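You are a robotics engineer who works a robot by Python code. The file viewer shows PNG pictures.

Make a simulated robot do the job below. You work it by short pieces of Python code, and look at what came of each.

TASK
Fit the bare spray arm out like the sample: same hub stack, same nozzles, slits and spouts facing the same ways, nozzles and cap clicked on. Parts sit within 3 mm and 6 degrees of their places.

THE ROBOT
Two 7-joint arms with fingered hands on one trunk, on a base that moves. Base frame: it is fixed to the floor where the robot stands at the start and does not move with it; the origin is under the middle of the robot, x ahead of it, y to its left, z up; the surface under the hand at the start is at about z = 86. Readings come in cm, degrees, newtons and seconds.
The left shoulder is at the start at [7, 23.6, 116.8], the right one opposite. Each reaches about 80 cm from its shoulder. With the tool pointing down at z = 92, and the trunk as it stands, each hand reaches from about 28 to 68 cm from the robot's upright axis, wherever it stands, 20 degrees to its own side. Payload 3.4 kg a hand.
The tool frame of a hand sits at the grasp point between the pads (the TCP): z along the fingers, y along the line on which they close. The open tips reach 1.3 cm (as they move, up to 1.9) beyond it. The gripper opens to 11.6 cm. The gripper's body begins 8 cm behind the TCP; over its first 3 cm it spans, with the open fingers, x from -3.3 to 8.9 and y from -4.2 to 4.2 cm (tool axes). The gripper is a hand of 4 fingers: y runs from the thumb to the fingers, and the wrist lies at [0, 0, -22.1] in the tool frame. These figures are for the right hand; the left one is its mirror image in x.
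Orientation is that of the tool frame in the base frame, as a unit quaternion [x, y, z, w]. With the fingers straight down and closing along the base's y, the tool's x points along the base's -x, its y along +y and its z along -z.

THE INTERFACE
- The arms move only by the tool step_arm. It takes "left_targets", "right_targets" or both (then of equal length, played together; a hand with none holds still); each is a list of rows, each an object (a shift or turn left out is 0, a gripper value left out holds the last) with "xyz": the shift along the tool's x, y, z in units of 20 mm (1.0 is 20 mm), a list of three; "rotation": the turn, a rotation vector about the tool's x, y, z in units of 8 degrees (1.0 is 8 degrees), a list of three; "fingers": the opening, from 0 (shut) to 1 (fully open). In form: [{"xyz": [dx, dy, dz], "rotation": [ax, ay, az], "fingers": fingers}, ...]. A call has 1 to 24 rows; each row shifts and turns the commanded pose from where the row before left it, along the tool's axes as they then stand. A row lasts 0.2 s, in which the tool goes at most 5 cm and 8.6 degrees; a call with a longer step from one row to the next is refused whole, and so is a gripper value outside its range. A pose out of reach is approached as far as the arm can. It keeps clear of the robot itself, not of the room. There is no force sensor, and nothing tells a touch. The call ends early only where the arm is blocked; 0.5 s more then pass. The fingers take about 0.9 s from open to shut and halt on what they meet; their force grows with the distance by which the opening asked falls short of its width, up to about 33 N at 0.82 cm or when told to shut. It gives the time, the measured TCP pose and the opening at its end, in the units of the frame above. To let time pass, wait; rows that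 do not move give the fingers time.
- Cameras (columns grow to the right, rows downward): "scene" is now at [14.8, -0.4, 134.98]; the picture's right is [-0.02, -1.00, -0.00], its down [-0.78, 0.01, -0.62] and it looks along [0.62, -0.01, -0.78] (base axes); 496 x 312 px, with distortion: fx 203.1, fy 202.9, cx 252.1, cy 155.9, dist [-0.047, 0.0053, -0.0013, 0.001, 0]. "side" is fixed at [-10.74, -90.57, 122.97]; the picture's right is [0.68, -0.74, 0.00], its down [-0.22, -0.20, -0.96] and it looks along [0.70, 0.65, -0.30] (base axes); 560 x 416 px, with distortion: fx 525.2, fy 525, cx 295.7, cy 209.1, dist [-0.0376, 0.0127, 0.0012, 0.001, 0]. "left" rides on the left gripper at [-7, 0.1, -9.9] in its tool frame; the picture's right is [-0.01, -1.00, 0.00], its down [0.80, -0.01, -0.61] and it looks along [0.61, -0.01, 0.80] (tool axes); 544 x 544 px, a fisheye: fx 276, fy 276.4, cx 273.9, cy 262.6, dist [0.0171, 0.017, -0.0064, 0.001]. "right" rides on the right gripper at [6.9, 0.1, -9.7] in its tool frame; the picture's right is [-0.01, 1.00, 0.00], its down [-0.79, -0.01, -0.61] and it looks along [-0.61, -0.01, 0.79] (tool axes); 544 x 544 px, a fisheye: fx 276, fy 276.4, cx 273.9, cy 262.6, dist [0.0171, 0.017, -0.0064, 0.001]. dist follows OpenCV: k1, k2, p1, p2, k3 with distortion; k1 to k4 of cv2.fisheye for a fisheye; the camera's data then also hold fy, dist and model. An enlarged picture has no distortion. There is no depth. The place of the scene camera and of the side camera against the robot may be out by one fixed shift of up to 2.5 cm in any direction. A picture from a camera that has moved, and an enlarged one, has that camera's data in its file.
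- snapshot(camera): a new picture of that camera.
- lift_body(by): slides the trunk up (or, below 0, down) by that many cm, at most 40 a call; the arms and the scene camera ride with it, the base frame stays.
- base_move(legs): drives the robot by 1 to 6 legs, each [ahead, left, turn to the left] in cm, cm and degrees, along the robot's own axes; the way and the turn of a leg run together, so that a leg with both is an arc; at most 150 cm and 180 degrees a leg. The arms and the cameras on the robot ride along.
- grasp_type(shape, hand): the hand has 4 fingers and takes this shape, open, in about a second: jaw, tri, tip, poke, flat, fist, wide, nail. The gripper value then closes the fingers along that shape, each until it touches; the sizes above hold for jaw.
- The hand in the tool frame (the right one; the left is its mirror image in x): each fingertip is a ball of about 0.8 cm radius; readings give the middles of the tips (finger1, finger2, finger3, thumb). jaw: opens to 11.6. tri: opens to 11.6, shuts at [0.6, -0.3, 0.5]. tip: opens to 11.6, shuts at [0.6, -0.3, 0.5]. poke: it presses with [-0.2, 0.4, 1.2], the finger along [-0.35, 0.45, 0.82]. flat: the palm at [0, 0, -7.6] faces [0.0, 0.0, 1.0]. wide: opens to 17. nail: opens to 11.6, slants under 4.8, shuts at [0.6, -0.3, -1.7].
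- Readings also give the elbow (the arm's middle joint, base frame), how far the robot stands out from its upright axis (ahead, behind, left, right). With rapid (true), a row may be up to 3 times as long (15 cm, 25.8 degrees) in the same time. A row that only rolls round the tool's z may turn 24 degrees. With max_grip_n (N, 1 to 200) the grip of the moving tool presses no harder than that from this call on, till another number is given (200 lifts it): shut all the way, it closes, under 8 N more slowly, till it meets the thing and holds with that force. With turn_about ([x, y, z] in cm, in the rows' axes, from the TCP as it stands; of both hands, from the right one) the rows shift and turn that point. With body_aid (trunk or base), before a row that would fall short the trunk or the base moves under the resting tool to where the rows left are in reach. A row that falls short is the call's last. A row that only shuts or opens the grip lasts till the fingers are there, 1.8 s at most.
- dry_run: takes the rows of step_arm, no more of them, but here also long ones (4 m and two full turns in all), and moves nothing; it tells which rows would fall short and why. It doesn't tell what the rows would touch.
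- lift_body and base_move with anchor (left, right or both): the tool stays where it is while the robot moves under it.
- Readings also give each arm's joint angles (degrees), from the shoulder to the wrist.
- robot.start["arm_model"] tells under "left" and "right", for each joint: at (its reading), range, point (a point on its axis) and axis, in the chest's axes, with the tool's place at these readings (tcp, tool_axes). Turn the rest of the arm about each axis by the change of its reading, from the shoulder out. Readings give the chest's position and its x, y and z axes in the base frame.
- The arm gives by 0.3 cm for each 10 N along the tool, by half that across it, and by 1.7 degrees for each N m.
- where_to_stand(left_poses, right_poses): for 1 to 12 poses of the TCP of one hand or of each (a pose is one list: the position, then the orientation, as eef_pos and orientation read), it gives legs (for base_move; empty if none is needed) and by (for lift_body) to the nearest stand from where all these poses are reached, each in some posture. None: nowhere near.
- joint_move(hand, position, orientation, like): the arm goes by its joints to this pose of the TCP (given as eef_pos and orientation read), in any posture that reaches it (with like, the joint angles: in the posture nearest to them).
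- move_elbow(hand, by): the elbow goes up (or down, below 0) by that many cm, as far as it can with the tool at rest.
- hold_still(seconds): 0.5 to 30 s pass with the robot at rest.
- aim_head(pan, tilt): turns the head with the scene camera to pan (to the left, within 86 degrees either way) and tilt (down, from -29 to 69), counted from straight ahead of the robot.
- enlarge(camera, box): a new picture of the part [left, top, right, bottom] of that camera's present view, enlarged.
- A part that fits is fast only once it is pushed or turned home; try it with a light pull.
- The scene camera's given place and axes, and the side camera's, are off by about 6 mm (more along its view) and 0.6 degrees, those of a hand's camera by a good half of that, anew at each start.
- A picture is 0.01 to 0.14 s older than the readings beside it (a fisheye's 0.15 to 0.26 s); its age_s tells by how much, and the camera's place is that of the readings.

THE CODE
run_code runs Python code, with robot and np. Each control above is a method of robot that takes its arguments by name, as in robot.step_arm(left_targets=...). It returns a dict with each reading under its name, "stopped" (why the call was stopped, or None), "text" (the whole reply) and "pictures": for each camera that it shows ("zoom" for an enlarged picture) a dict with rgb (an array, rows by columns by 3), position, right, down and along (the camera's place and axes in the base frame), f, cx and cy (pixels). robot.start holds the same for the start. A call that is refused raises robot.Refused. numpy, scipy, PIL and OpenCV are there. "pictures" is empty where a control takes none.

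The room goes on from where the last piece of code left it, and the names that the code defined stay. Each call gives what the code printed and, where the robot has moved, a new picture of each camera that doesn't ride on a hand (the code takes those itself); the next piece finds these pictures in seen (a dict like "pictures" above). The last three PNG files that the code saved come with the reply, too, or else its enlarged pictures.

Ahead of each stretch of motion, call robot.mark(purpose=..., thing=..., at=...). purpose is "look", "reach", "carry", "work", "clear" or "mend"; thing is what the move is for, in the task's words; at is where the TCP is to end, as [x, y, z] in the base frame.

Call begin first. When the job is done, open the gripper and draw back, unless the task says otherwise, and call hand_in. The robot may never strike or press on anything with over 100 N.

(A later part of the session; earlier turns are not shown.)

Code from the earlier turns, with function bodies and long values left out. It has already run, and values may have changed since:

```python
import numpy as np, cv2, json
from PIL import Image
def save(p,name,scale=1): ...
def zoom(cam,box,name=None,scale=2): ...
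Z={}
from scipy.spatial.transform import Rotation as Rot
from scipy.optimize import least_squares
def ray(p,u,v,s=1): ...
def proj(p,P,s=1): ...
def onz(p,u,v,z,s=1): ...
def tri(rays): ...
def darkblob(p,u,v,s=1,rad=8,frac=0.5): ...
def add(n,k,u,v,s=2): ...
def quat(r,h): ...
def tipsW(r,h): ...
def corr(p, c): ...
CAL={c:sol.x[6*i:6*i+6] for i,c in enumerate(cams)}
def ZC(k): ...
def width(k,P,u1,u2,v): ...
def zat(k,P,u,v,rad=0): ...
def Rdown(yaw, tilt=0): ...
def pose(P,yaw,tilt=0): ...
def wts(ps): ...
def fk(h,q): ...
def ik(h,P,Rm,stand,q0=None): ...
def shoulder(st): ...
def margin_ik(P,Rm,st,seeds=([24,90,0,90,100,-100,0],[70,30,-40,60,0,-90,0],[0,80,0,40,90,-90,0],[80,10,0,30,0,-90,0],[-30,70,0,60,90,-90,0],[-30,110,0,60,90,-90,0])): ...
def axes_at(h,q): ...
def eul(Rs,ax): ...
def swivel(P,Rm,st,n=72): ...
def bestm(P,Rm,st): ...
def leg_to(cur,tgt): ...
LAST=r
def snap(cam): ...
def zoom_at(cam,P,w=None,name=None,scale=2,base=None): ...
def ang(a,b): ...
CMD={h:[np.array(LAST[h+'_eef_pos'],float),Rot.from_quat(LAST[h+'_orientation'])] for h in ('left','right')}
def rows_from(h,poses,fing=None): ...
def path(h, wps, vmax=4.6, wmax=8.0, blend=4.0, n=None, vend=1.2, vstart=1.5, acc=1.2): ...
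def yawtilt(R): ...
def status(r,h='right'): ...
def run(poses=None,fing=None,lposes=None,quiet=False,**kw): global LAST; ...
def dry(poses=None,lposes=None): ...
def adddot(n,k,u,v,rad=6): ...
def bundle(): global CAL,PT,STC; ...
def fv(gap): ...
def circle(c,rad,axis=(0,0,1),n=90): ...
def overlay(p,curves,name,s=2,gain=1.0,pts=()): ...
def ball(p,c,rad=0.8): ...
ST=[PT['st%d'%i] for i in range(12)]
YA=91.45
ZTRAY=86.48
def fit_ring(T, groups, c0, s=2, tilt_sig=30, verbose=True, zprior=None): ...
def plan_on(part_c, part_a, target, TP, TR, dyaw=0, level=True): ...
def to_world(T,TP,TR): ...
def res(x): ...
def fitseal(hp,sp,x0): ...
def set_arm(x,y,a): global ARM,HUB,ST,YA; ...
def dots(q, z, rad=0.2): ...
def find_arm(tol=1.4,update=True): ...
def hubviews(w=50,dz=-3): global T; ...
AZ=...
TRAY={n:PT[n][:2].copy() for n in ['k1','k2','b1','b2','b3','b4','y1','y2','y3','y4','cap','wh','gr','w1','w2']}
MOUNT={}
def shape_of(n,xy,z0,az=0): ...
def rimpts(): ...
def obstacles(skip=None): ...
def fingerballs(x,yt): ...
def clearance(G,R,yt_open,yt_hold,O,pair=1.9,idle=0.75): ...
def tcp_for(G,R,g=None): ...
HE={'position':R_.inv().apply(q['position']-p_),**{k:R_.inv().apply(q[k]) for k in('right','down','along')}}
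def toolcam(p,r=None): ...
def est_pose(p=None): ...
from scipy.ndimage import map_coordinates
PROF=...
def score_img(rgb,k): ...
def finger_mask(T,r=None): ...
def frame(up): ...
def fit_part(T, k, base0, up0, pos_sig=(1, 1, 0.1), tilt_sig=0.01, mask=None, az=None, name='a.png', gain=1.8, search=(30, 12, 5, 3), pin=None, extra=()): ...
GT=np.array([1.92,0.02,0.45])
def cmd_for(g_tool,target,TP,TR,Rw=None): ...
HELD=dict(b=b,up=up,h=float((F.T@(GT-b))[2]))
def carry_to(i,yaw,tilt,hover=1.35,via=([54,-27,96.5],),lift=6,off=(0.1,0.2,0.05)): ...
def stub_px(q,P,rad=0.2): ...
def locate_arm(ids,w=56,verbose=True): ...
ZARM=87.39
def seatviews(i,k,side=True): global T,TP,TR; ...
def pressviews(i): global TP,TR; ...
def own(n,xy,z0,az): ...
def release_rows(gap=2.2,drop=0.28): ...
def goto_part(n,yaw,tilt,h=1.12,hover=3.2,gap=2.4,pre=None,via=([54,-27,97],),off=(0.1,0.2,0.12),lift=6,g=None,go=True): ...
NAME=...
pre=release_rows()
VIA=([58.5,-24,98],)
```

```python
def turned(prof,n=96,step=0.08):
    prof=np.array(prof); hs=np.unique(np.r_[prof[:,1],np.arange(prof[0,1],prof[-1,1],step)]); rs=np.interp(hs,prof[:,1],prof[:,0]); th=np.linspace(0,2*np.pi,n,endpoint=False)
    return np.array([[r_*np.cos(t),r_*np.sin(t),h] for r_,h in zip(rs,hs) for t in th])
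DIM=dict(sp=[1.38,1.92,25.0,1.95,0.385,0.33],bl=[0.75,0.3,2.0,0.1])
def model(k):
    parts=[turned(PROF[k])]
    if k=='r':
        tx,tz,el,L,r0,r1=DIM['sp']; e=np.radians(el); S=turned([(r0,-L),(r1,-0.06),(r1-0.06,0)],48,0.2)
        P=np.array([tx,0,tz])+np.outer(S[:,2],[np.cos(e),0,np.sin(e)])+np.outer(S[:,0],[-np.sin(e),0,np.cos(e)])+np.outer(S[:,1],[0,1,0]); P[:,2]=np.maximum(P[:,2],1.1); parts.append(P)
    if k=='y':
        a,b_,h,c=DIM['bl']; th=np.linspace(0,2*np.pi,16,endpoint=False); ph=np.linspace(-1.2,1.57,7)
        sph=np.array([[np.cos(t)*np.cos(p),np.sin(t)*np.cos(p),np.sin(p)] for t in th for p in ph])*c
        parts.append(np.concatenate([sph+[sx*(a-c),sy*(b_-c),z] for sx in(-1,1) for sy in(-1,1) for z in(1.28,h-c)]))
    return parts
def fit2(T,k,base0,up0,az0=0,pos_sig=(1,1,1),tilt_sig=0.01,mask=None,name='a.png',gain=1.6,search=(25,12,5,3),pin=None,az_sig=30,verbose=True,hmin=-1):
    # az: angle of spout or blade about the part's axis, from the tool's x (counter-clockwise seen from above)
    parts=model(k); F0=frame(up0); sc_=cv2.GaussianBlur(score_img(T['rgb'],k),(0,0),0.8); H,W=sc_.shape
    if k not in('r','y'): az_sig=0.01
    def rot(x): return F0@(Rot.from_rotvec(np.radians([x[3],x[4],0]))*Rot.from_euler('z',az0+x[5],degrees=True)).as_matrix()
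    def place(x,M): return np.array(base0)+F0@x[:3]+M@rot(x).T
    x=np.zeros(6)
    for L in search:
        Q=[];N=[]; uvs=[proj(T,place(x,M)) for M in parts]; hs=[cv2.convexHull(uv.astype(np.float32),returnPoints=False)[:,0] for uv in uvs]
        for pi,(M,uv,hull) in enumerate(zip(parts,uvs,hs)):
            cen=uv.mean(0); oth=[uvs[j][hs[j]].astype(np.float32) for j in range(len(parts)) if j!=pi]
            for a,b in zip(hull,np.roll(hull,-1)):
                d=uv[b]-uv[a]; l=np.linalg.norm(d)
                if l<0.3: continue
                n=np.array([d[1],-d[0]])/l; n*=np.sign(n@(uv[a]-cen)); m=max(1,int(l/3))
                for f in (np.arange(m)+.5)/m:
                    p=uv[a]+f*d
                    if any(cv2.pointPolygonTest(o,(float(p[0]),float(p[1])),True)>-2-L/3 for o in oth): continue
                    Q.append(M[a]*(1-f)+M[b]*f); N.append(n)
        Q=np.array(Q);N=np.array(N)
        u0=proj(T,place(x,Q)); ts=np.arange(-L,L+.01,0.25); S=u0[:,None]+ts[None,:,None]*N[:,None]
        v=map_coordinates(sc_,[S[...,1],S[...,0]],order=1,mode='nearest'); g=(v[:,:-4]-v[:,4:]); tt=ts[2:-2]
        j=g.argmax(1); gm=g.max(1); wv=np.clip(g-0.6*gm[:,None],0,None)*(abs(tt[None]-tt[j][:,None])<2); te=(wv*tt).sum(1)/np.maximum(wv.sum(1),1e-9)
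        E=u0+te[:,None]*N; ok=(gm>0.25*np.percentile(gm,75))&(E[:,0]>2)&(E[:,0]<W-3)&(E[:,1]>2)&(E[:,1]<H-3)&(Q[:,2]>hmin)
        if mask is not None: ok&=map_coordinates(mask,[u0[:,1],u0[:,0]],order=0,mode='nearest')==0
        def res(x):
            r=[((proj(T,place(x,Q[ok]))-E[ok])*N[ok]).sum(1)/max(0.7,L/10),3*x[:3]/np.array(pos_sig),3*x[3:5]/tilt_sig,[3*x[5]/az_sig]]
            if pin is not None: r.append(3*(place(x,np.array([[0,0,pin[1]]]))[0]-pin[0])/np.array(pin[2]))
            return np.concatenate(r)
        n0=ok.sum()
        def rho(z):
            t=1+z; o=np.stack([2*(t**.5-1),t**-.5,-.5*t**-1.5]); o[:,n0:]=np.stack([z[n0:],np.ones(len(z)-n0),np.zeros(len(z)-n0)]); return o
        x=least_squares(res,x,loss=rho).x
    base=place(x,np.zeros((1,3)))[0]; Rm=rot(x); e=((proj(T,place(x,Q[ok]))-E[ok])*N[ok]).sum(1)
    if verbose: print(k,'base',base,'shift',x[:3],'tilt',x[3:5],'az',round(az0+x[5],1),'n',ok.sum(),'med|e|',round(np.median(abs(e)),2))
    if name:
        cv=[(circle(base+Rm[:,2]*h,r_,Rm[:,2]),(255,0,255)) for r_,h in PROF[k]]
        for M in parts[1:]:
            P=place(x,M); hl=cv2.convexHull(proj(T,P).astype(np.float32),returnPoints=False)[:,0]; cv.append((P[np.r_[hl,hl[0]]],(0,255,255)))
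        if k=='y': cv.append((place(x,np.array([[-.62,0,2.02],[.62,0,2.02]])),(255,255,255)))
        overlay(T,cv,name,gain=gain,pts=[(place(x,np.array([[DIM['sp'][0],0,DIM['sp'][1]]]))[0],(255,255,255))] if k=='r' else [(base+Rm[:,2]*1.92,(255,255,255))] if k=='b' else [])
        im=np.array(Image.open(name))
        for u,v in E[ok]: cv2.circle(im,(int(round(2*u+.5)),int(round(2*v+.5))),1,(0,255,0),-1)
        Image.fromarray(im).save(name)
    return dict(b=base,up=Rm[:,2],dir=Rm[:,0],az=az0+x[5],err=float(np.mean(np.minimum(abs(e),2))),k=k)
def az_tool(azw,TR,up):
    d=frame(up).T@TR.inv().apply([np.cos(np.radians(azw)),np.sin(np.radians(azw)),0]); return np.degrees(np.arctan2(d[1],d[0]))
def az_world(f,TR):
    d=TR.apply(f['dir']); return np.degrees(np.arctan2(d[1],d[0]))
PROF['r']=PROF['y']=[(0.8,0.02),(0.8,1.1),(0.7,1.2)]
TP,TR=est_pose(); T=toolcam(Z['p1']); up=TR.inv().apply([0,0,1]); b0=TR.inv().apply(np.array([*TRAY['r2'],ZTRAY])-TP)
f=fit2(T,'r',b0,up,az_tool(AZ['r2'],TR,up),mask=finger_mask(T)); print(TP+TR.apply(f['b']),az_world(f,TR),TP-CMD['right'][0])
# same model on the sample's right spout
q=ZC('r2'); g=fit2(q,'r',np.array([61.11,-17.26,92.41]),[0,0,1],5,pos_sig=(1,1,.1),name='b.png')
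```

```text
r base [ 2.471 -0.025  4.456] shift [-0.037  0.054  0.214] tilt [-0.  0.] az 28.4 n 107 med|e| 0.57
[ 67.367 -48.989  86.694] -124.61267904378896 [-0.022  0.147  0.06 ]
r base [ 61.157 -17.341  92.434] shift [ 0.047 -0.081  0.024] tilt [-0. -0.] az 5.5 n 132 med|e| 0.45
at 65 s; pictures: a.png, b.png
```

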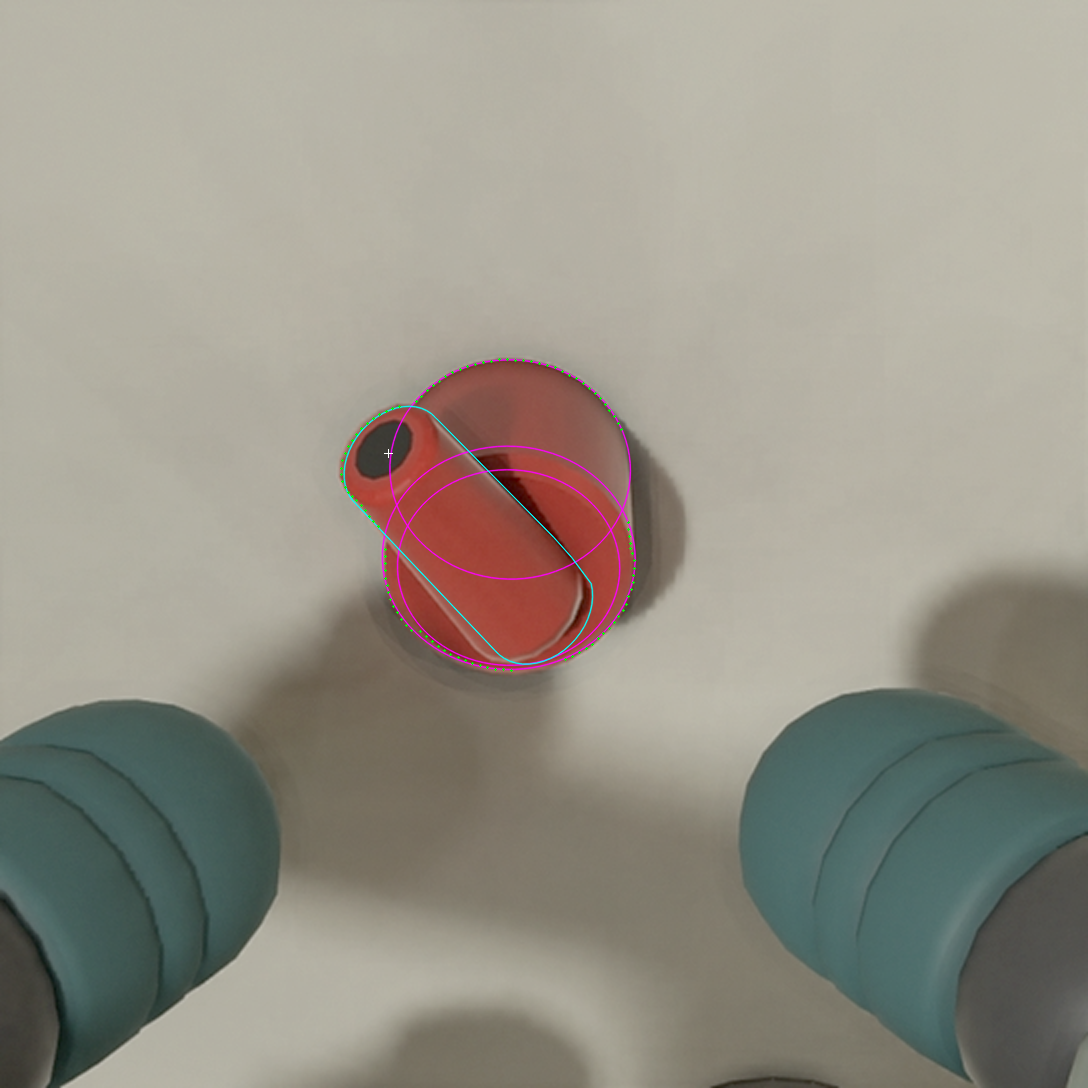

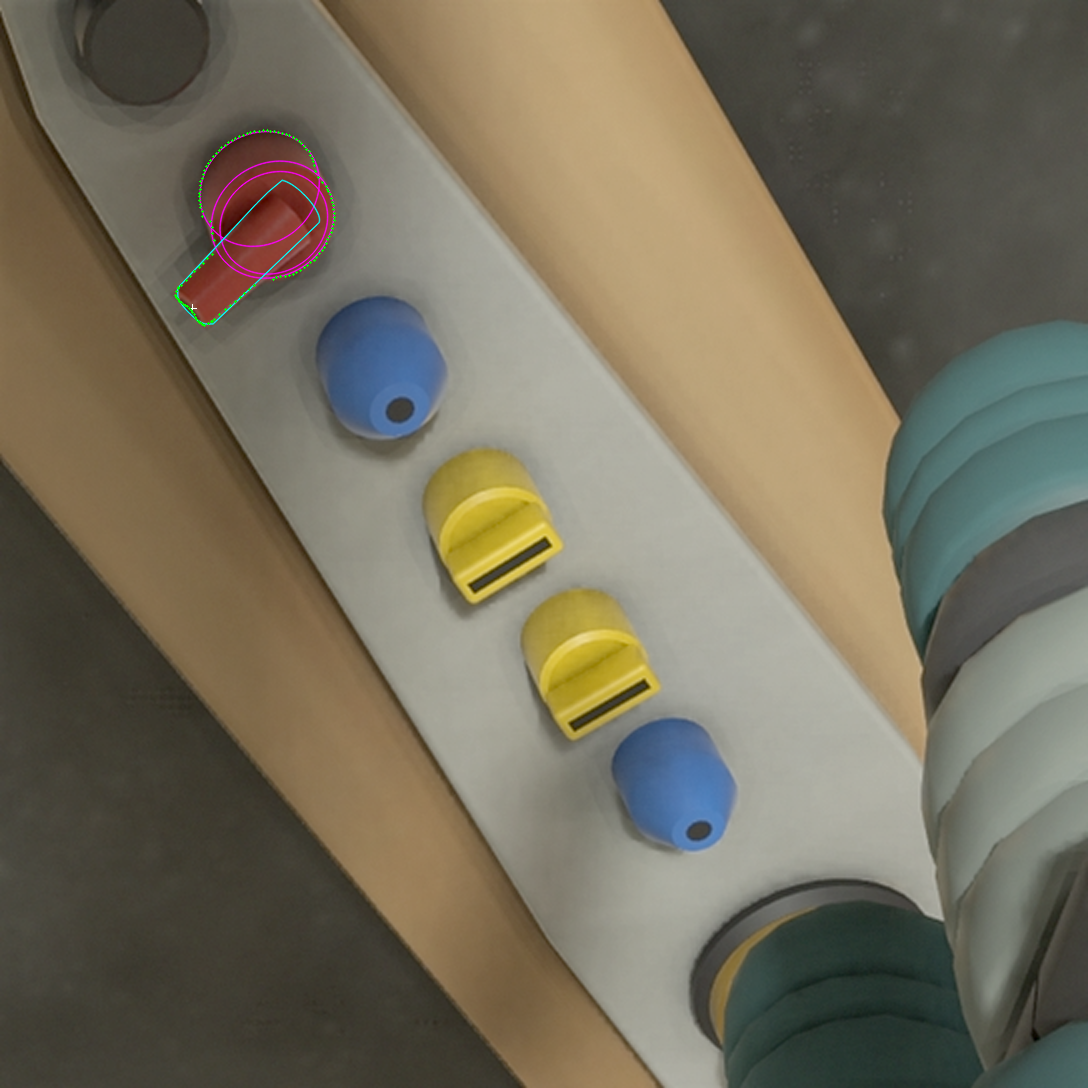

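```python
PROF['r']=PROF['y']=[(0.8,0.02),(0.8,1.2),(0.7,1.3)]; PROF['b']=[(0.8,0.02),(0.8,1.2),(0.33,1.95)]
DIM['sp']=[1.38,1.95,20.0,1.8,0.40,0.33]
f=fit2(T,'r',b0,up,28,mask=finger_mask(T)); print(TP+TR.apply(f['b']),az_world(f,TR))
q=ZC('d2'); g=fit2(q,'r',np.array([61.27,-17.41,92.41]),[0,0,1],5.2,pos_sig=(.3,.3,.3),az_sig=.5,name='b.png'); im=np.array(Image.open('b.png'))
def add_draw(q,k,g,im):
    R_=np.stack([g['dir'],np.cross(g['up'],g['dir']),g['up']],1)
    for M in model(k):
        P=g['b']+M@R_.T; uv=proj(q,P,2); hl=cv2.convexHull(uv.astype(np.float32))[:,0]; cv2.polylines(im,[np.round(hl*16).astype(np.int32)],True,(255,0,255),1,cv2.LINE_AA,4)
for k,P in [('b',[60.99,-14.43,92.41]),('y',[60.72,-11.44,92.41])]:
    g=fit2(q,k,np.array(P),[0,0,1],5.2,pos_sig=(.3,.3,.3),az_sig=.5,name=None); add_draw(q,k,g,im)
Image.fromarray(im[330:640,420:1000]).resize((1160,620),Image.LANCZOS).save('b.png')
q=ZC('r2'); im=cv2.resize(q['rgb'],None,fx=2,fy=2,interpolation=cv2.INTER_CUBIC)
for k,P in [('r',[61.11,-17.26,92.41]),('b',[60.83,-14.27,92.41]),('y',[60.56,-11.28,92.41]),('y',[60.28,-8.29,92.41])]:
    g=fit2(q,k,np.array(P),[0,0,1],5.2,pos_sig=(.3,.3,.1),name=None); add_draw(q,k,g,im)
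Image.fromarray(im[100:780,130:700]).resize((912,1088),Image.LANCZOS).save('c.png')
```

```text
r base [ 2.381 -0.031  4.774] shift [-0.182  0.06  -0.083] tilt [-0.     0.001] az 29.1 n 109 med|e| 0.71
[ 67.499 -48.929  86.397] -123.89941507679649
r base [ 61.285 -17.398  92.407] shift [ 0.015  0.012 -0.003] tilt [0. 0.] az 5.1 n 133 med|e| 0.41
b base [ 61.071 -14.358  92.381] shift [ 0.081  0.072 -0.029] tilt [-0. -0.] az 5.2 n 123 med|e| 0.24
y base [ 60.764 -11.425  92.399] shift [ 0.044  0.015 -0.011] tilt [0. 0.] az 5.1 n 100 med|e| 0.39
r base [ 61.165 -17.336  92.383] shift [ 0.055 -0.076 -0.027] tilt [0. 0.] az 5.1 n 129 med|e| 0.17
b base [ 60.902 -14.318  92.325] shift [ 0.072 -0.048 -0.085] tilt [0. 0.] az 5.2 n 109 med|e| 0.43
y base [ 60.632 -11.357  92.411] shift [ 0.072 -0.077  0.001] tilt [-0.  0.] az 8.1 n 75 med|e| 0.27
y base [60.367 -8.36  92.393] shift [ 0.087 -0.07  -0.017] tilt [0. 0.] az 5.9 n 81 med|e| 0.14
at 65 s; pictures: a.png, b.png, c.png
```

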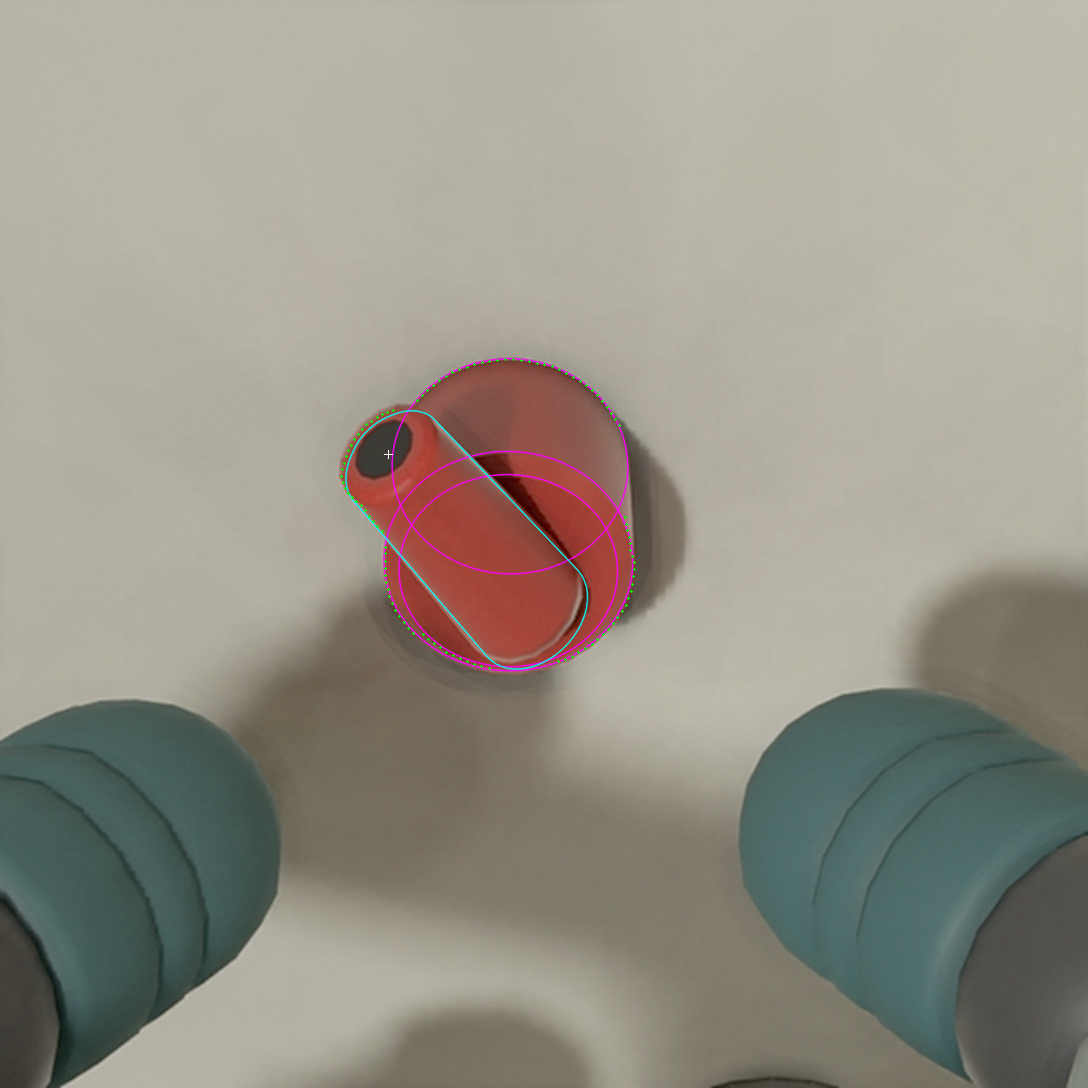

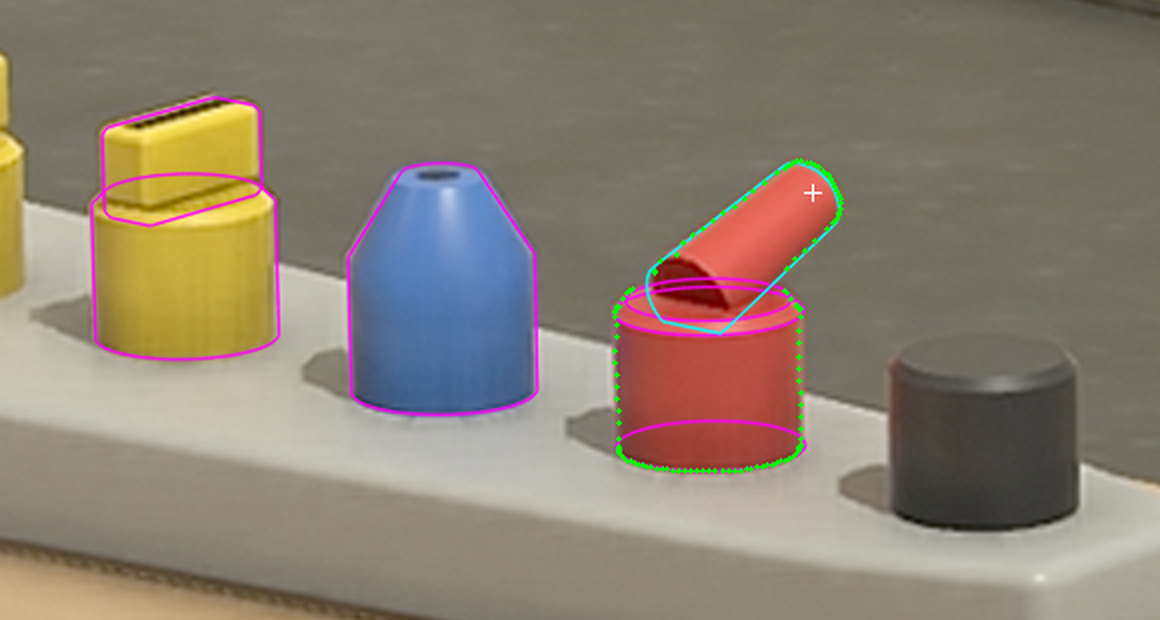

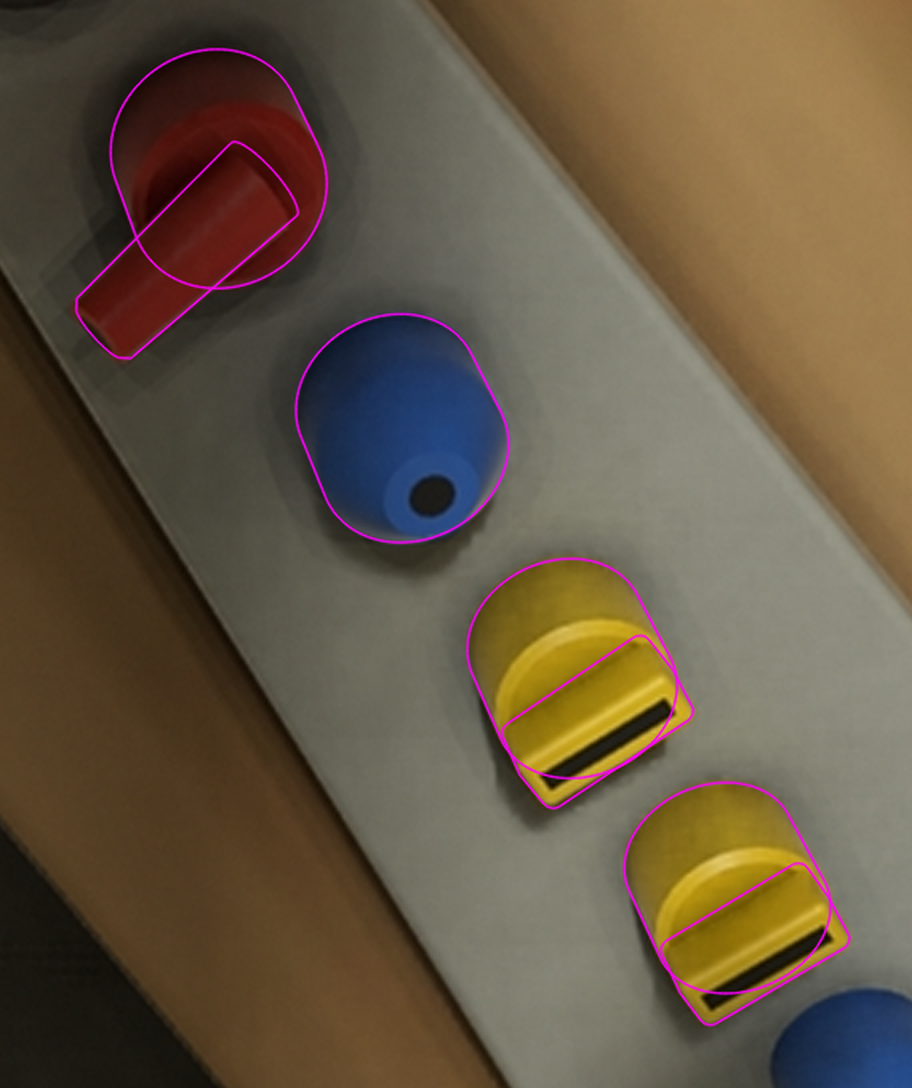

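```python
DIM['sp']=[1.42,1.95,21.0,1.8,0.39,0.33]; ZTRAY=86.43
def measure_tray(n,box=None,name='a.png'):
    global T,TP,TR
    k=n if n in PROF else n[0]
    base=snap('right'); TP,TR=est_pose(base); up=TR.inv().apply([0,0,1]); b0=TR.inv().apply(np.array([*TRAY[n],ZTRAY])-TP)
    u,v=proj(toolcam(base),b0+up*0.9)[0]; w=55 if k in('k','r','b','y') else 70
    T=toolcam(zoom('right',[int(u-w),int(v-w),int(u+w),int(v+w)]))
    f=fit2(T,k,b0,up,az_tool(AZ.get(n,0),TR,up),pos_sig=(1,1,0.1),mask=finger_mask(T),name=name)
    B=TP+TR.apply(f['b']); print(n,'at',B,'az',round(az_world(f,TR),1),'TP-CMD',TP-CMD['right'][0]); return f,B
def descend(f,B,h,dyaw=0,g=None,close=25):
    Rw=Rot.from_euler('z',dyaw,degrees=True); p1,R1_=cmd_for(GT if g is None else g,B+[0,0,h],TP,TR,Rw)
    pp=path('right',[(p1+[0,0,1.7],R1_),(p1,R1_)],vmax=1.0,vstart=0.8,vend=0.3,acc=0.25,wmax=5)
    run(pp)
def at_grasp(n,h,name='a.png'):
    global T,TP,TR
    k=n if n in PROF else n[0]
    TP,TR=est_pose(); up=TR.inv().apply([0,0,1]); T=toolcam(zoom('right',[215,165,335,285]))
    f=fit2(T,k,GT-h*up,up,az_tool(AZ.get(n,0),TR,up),pos_sig=(1,1,0.15),mask=finger_mask(T),name=name,search=(14,6,3))
    d=frame(up).T@(GT-f['b']); f['h']=d[2]; print('pinch rel. base',d,'az',round(az_world(f,TR),1)); return f,d
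AZ['r2']=-124; f,B=measure_tray('r2'); AZ['r2']=az_world(f,TR); TRAY['r2']=B[:2]
yaw_pick=142-((YA-90)-AZ['r2']); print(yaw_pick)
descend(f,B,1.15,yaw_pick-yawtilt(TR)[0])
f,d=at_grasp('r2',1.15)
```

```text
r base [ 2.366 -0.023  4.8  ] shift [-0.2    0.052 -0.057] tilt [-0.  0.] az 29.3 n 121 med|e| 0.51
r2 at [ 67.512 -48.913  86.373] az -123.7 TP-CMD [-0.022  0.147  0.06 ]
16.468431417284435
t 66.3 stopped None pos [69.4, -48.42, 88.35] err [0.12 0.14 0.1 ] yaw,lean (np.float64(16.39), array([9.41, 2.74])) gap 2.43 q [73.7, 131.4, -97.3, 104.1, 93.7, -58.8, -77.5] elbow [38.92, -60.4, 120.98] chest z 116.99
  tips [[1.83, 2.04, 0.48], [-1.93, 2.02, 0.37], [-1.84, -1.99, 0.54], [1.8, -1.96, 0.48]]
r base [ 2.12  -0.102  1.826] shift [-0.04   0.123 -0.24 ] tilt [ 0. -0.] az 40.5 n 112 med|e| 0.57
pinch rel. base [ 0.04  -0.123  1.39 ] az -123.2
at 66 s; pictures: scene, side, a.png
```

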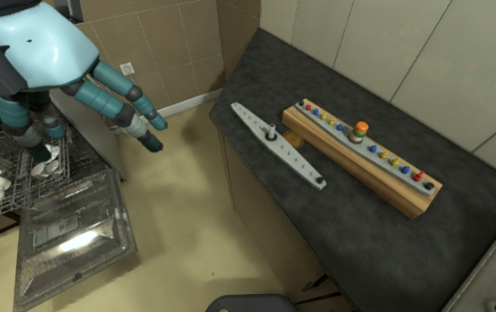

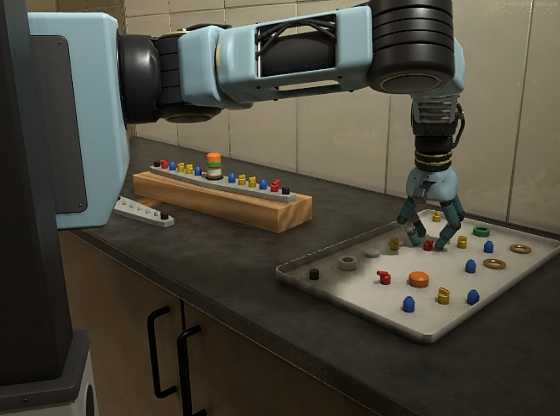

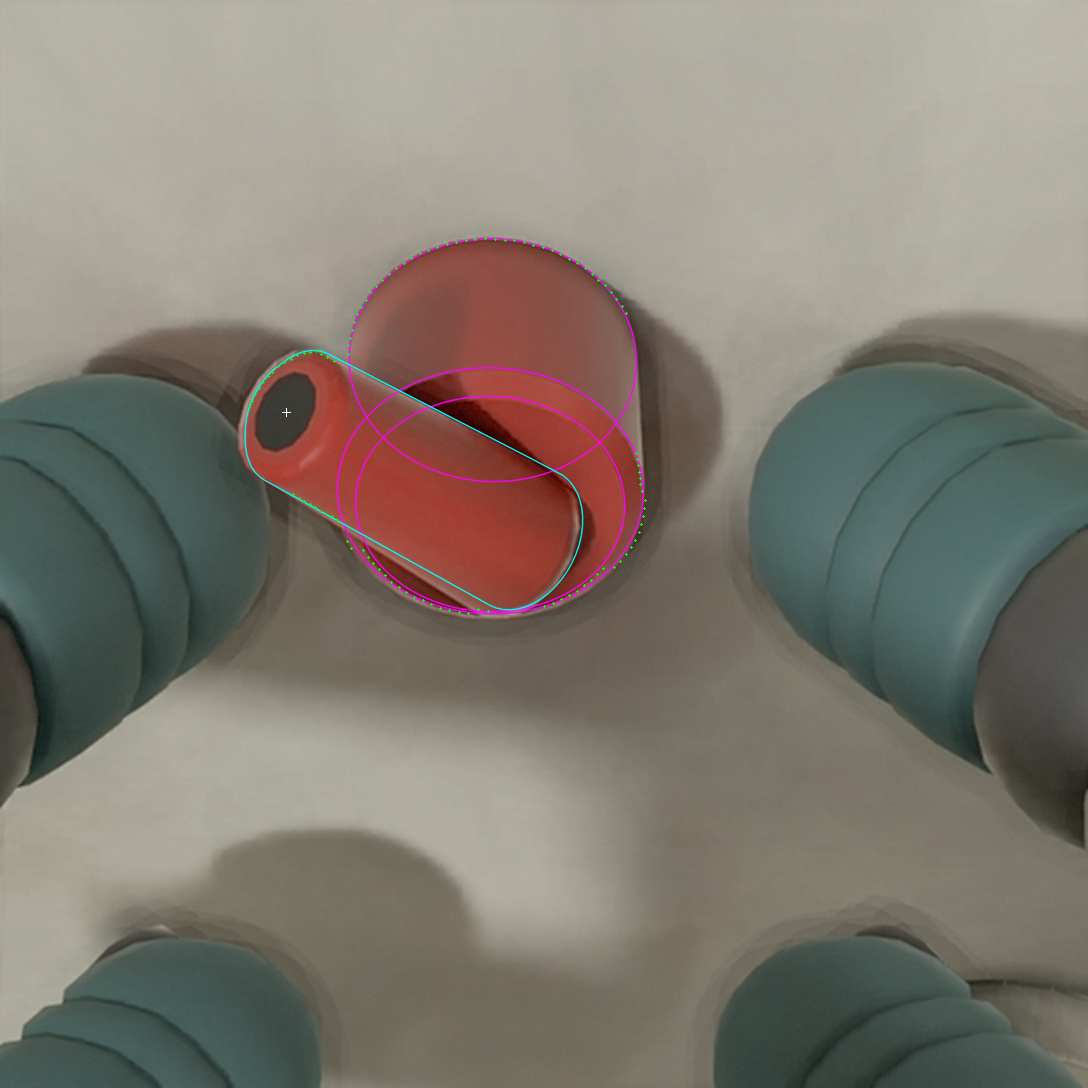

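```python
def side_check(Bw,k,az,name='b.png',w=50):
    q=corr(zoom_at('side',Bw+[0,0,1],w),CAL['side'])
    g=fit2(q,k,Bw,[0,0,1],az,pos_sig=(.3,.3,.3),az_sig=1,name=None,search=(20,10,4),verbose=False)
    uv0,uv1=proj(q,Bw)[0],proj(q,g['b'])[0]; q['cx']+=uv1[0]-uv0[0]; q['cy']+=uv1[1]-uv0[1]
    tips=[TP+TR.apply([1.92,t[1]+0.02,0.45]) for t in (LAST['right_fingertips'][0],LAST['right_fingertips'][3])]
    overlay(q,[(circle(Bw+[0,0,h],r_),(255,0,255)) for r_,h in PROF[k]]+[(ball(q,t,0.76),(255,255,0)) for t in tips],name,gain=1.6)
    return q
q=side_check(TP+TR.apply(f['b']),'r',-123.5); print(q['f']*2/np.linalg.norm(B-q['position']))
```

```text
122.93854976408987
at 66 s; pictures: b.png
```

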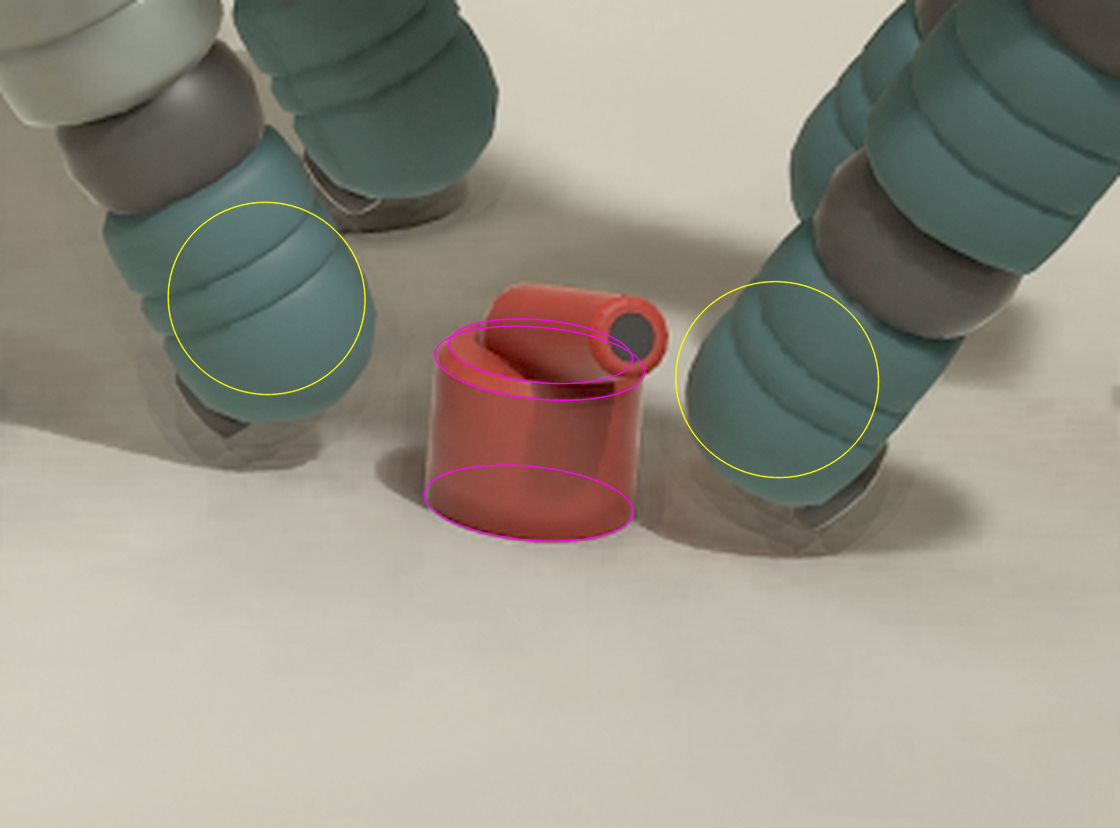

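```python
import inspect
GT=np.array([1.85,0.03,0.59])
def fit2(T,k,base0,up0,az0=0,pos_sig=(1,1,1),tilt_sig=0.01,mask=None,name='a.png',gain=1.6,search=(25,12,5,3),pin=None,az_sig=30,verbose=True,hmin=-1):
    parts=model(k); F0=frame(up0); sc_=cv2.GaussianBlur(score_img(T['rgb'],k),(0,0),0.8); H,W=sc_.shape
    rgb=cv2.GaussianBlur(np.sqrt(T['rgb'].astype(np.float32)+4),(0,0),0.7)
    if k not in('r','y'): az_sig=0.01
    def rot(x): return F0@(Rot.from_rotvec(np.radians([x[3],x[4],0]))*Rot.from_euler('z',az0+x[5],degrees=True)).as_matrix()
    def place(x,M): return np.array(base0)+F0@x[:3]+M@rot(x).T
    x=np.zeros(6)
    for it,L in enumerate(list(search)+[4,3,3]):
        Q=[];N=[]; uvs=[proj(T,place(x,M)) for M in parts]; hs=[cv2.convexHull(uv.astype(np.float32),returnPoints=False)[:,0] for uv in uvs]
        for pi,(M,uv,hull) in enumerate(zip(parts,uvs,hs)):
            cen=uv.mean(0); oth=[uvs[j][hs[j]].astype(np.float32) for j in range(len(parts)) if j!=pi]
            for a,b in zip(hull,np.roll(hull,-1)):
                d=uv[b]-uv[a]; l=np.linalg.norm(d)
                if l<0.3: continue
                n=np.array([d[1],-d[0]])/l; n*=np.sign(n@(uv[a]-cen)); m=max(1,int(l/3))
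                for f in (np.arange(m)+.5)/m:
                    p=uv[a]+f*d
                    if any(cv2.pointPolygonTest(o,(float(p[0]),float(p[1])),True)>-2-L/3 for o in oth): continue
                    Q.append(M[a]*(1-f)+M[b]*f); N.append(n)
        Q=np.array(Q);N=np.array(N)
        u0=proj(T,place(x,Q)); ts=np.arange(-L,L+.01,0.25); S=u0[:,None]+ts[None,:,None]*N[:,None]; tt=ts[2:-2]
        if it<len(search):
            v=map_coordinates(sc_,[S[...,1],S[...,0]],order=1,mode='nearest'); g=(v[:,:-4]-v[:,4:]); j=g.argmax(1); gm=g.max(1)
        else:
            v=np.stack([map_coordinates(rgb[...,c],[S[...,1],S[...,0]],order=1,mode='nearest') for c in range(3)],-1); g=np.linalg.norm(v[:,:-4]-v[:,4:],axis=2)
            pk=np.zeros_like(g,bool); pk[:,1:-1]=(g[:,1:-1]>=g[:,:-2])&(g[:,1:-1]>=g[:,2:])&(g[:,1:-1]>0.45*g.max(1,keepdims=True))
            j=(pk*np.arange(g.shape[1])).argmax(1); gm=g[np.arange(len(j)),j]*pk.any(1)
        wv=np.clip(g-0.7*gm[:,None],0,None)*(abs(tt[None]-tt[j][:,None])<1.1); te=(wv*tt).sum(1)/np.maximum(wv.sum(1),1e-9)
        E=u0+te[:,None]*N; ok=(gm>0.3*np.percentile(gm,75))&(E[:,0]>2)&(E[:,0]<W-3)&(E[:,1]>2)&(E[:,1]<H-3)&(Q[:,2]>hmin)
        if mask is not None: ok&=map_coordinates(mask,[u0[:,1],u0[:,0]],order=0,mode='nearest')==0
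        def res(x):
            r=[((proj(T,place(x,Q[ok]))-E[ok])*N[ok]).sum(1)/max(0.7,L/10),3*x[:3]/np.array(pos_sig),3*x[3:5]/tilt_sig,[3*x[5]/az_sig]]
            if pin is not None: r.append(3*(place(x,np.array([[0,0,pin[1]]]))[0]-pin[0])/np.array(pin[2]))
            return np.concatenate(r)
        n0=ok.sum()
        def rho(z):
            t=1+z; o=np.stack([2*(t**.5-1),t**-.5,-.5*t**-1.5]); o[:,n0:]=np.stack([z[n0:],np.ones(len(z)-n0),np.zeros(len(z)-n0)]); return o
        x=least_squares(res,x,loss=rho).x
    base=place(x,np.zeros((1,3)))[0]; Rm=rot(x); e=((proj(T,place(x,Q[ok]))-E[ok])*N[ok]).sum(1)
    if verbose: print(k,'base',base,'shift',x[:3],'tilt',x[3:5],'az',round(az0+x[5],1),'n',ok.sum(),'med|e|',round(np.median(abs(e)),2))
    if name:
        cv=[(circle(base+Rm[:,2]*h,r_,Rm[:,2]),(255,0,255)) for r_,h in PROF[k]]
        for M in parts[1:]:
            P=place(x,M); hl=cv2.convexHull(proj(T,P).astype(np.float32),returnPoints=False)[:,0]; cv.append((P[np.r_[hl,hl[0]]],(0,255,255)))
        if k=='y': cv.append((place(x,np.array([[-.62,0,2.02],[.62,0,2.02]])),(255,255,255)))
        overlay(T,cv,name,gain=gain,pts=[(place(x,np.array([[DIM['sp'][0],0,DIM['sp'][1]]]))[0],(255,255,255))] if k=='r' else [(base+Rm[:,2]*1.96,(255,255,255))] if k=='b' else [])
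        im=np.array(Image.open(name))
        for u,v in E[ok]: cv2.circle(im,(int(round(2*u+.5)),int(round(2*v+.5))),1,(0,255,0),-1)
        Image.fromarray(im).save(name)
    return dict(b=base,up=Rm[:,2],dir=Rm[:,0],az=az0+x[5],err=float(np.mean(np.minimum(abs(e),2))),k=k)
f,d=at_grasp('r2',1.15)
q=side_check(TP+TR.apply(f['b']),'r',-123.5)
mid=tri([ray(q,(277+786)/2,(325+407)/2,2),(TP+TR.apply(HE['position']),TR.apply(GT-HE['position'])/np.linalg.norm(GT-HE['position']))]); print(mid,TR.inv().apply(mid[0]-TP))
```

```text
r base [ 2.194 -0.105  1.654] shift [0.156 0.136 0.043] tilt [-0.  0.] az 40.2 n 118 med|e| 0.25
pinch rel. base [-0.156 -0.136  1.107] az -123.5
(array([ 67.605, -48.998,  87.692]), [0.03952660387998241, 0.039526603879971006]) [ 1.98  -0.003  0.316]
at 66 s; pictures: a.png, b.png
```

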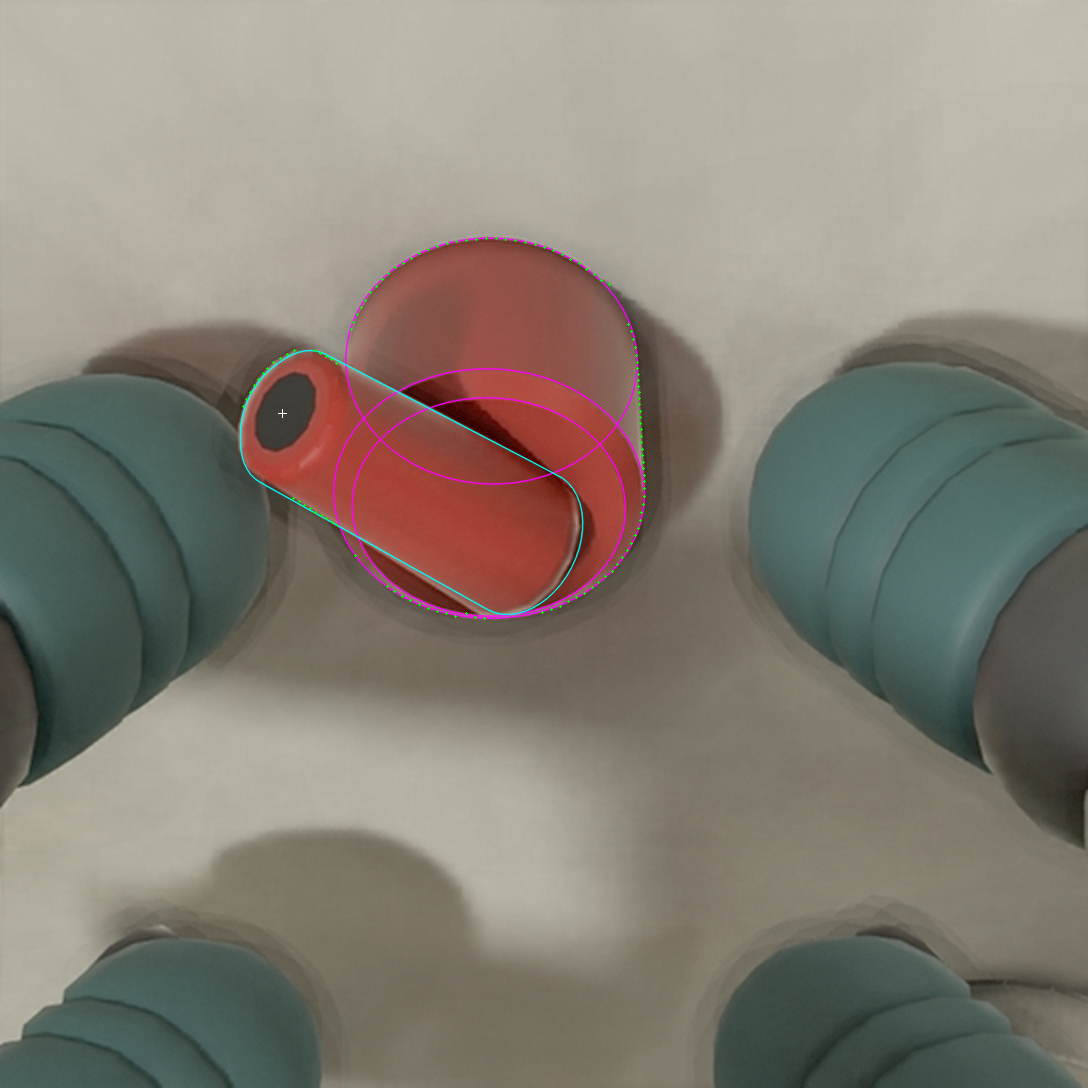

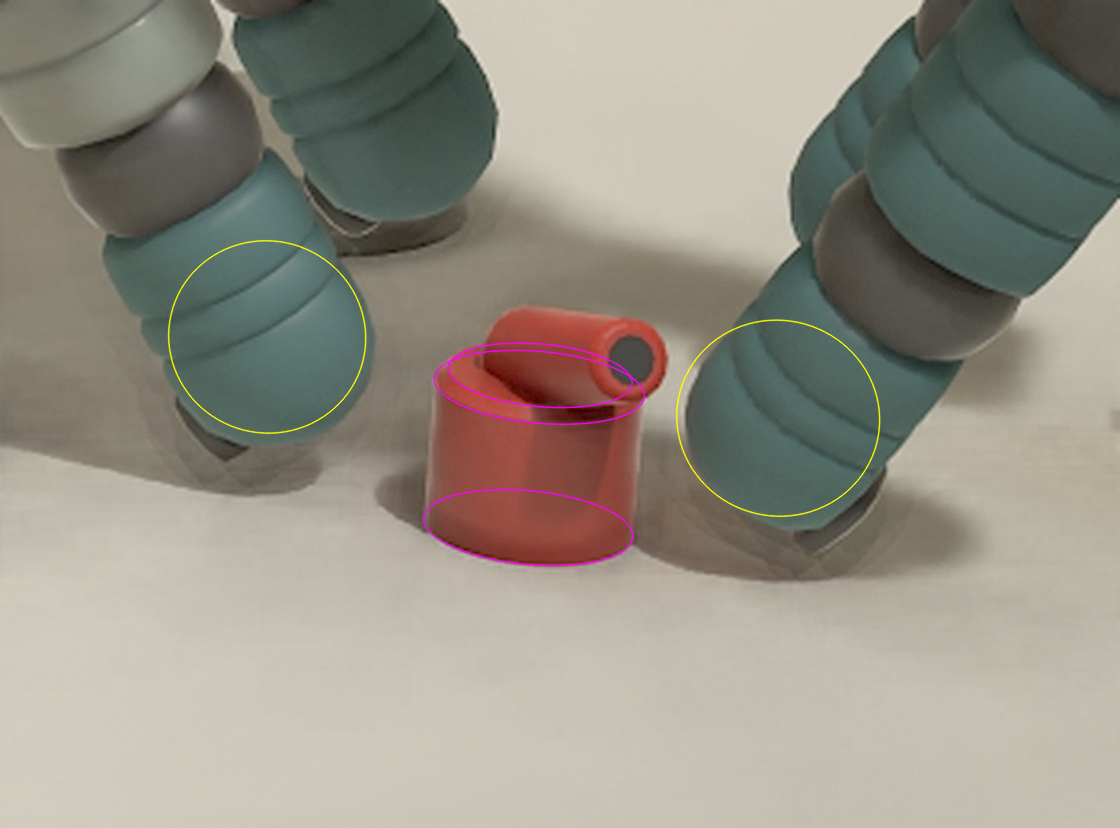

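```python
def close_on(n,f,d,h,force=30,tol=0.07,name='a.png'):
    global T,HELD
    c,Rc=CMD['right']; dv=np.array([-d[0],-d[1],h-d[2]]); rows=[]
    if np.abs(dv).max()>tol:
        c=c+TR.apply(frame(f['up'])@dv); run([(c,Rc)],quiet=True)
    else: dv=dv*0
    run([(c,Rc)],0.0,max_grip_n=force)
    T=toolcam(zoom('right',[215,165,335,285])); b0=f['b']-frame(f['up'])@dv
    g=fit2(T,f['k'],b0,f['up'],f['az'],pos_sig=(1,1,0.06),tilt_sig=0.5,mask=finger_mask(T),name=name,search=(14,6,3))
    g['h']=float((GT-g['b'])@g['up']); print('held: pinch rel. base',frame(g['up']).T@(GT-g['b'])); HELD=g; HELD['n']=n
close_on('r2',f,d,1.15)
```

```text
t 68.2 stopped None pos [69.12, -48.72, 88.44] err [-0.04  0.02  0.15] yaw,lean (np.float64(16.39), array([9.41, 2.74])) gap 0.97 q [73.7, 131.8, -97.2, 104.3, 93.9, -58.9, -77.8] elbow [38.71, -60.39, 121.18] chest z 116.99
  tips [[1.9, 1.56, 0.5], [-1.86, 0.9, 0.52], [-1.86, -0.54, 0.52], [1.81, -1.58, 0.36]]
r base [ 2.008 -0.034  1.661] shift [-0.028  0.065  0.068] tilt [ 0.171 -0.128] az 40.4 n 98 med|e| 0.44
held: pinch rel. base [ 0.031 -0.062  1.082]
at 68 s; pictures: scene, side, a.png
```

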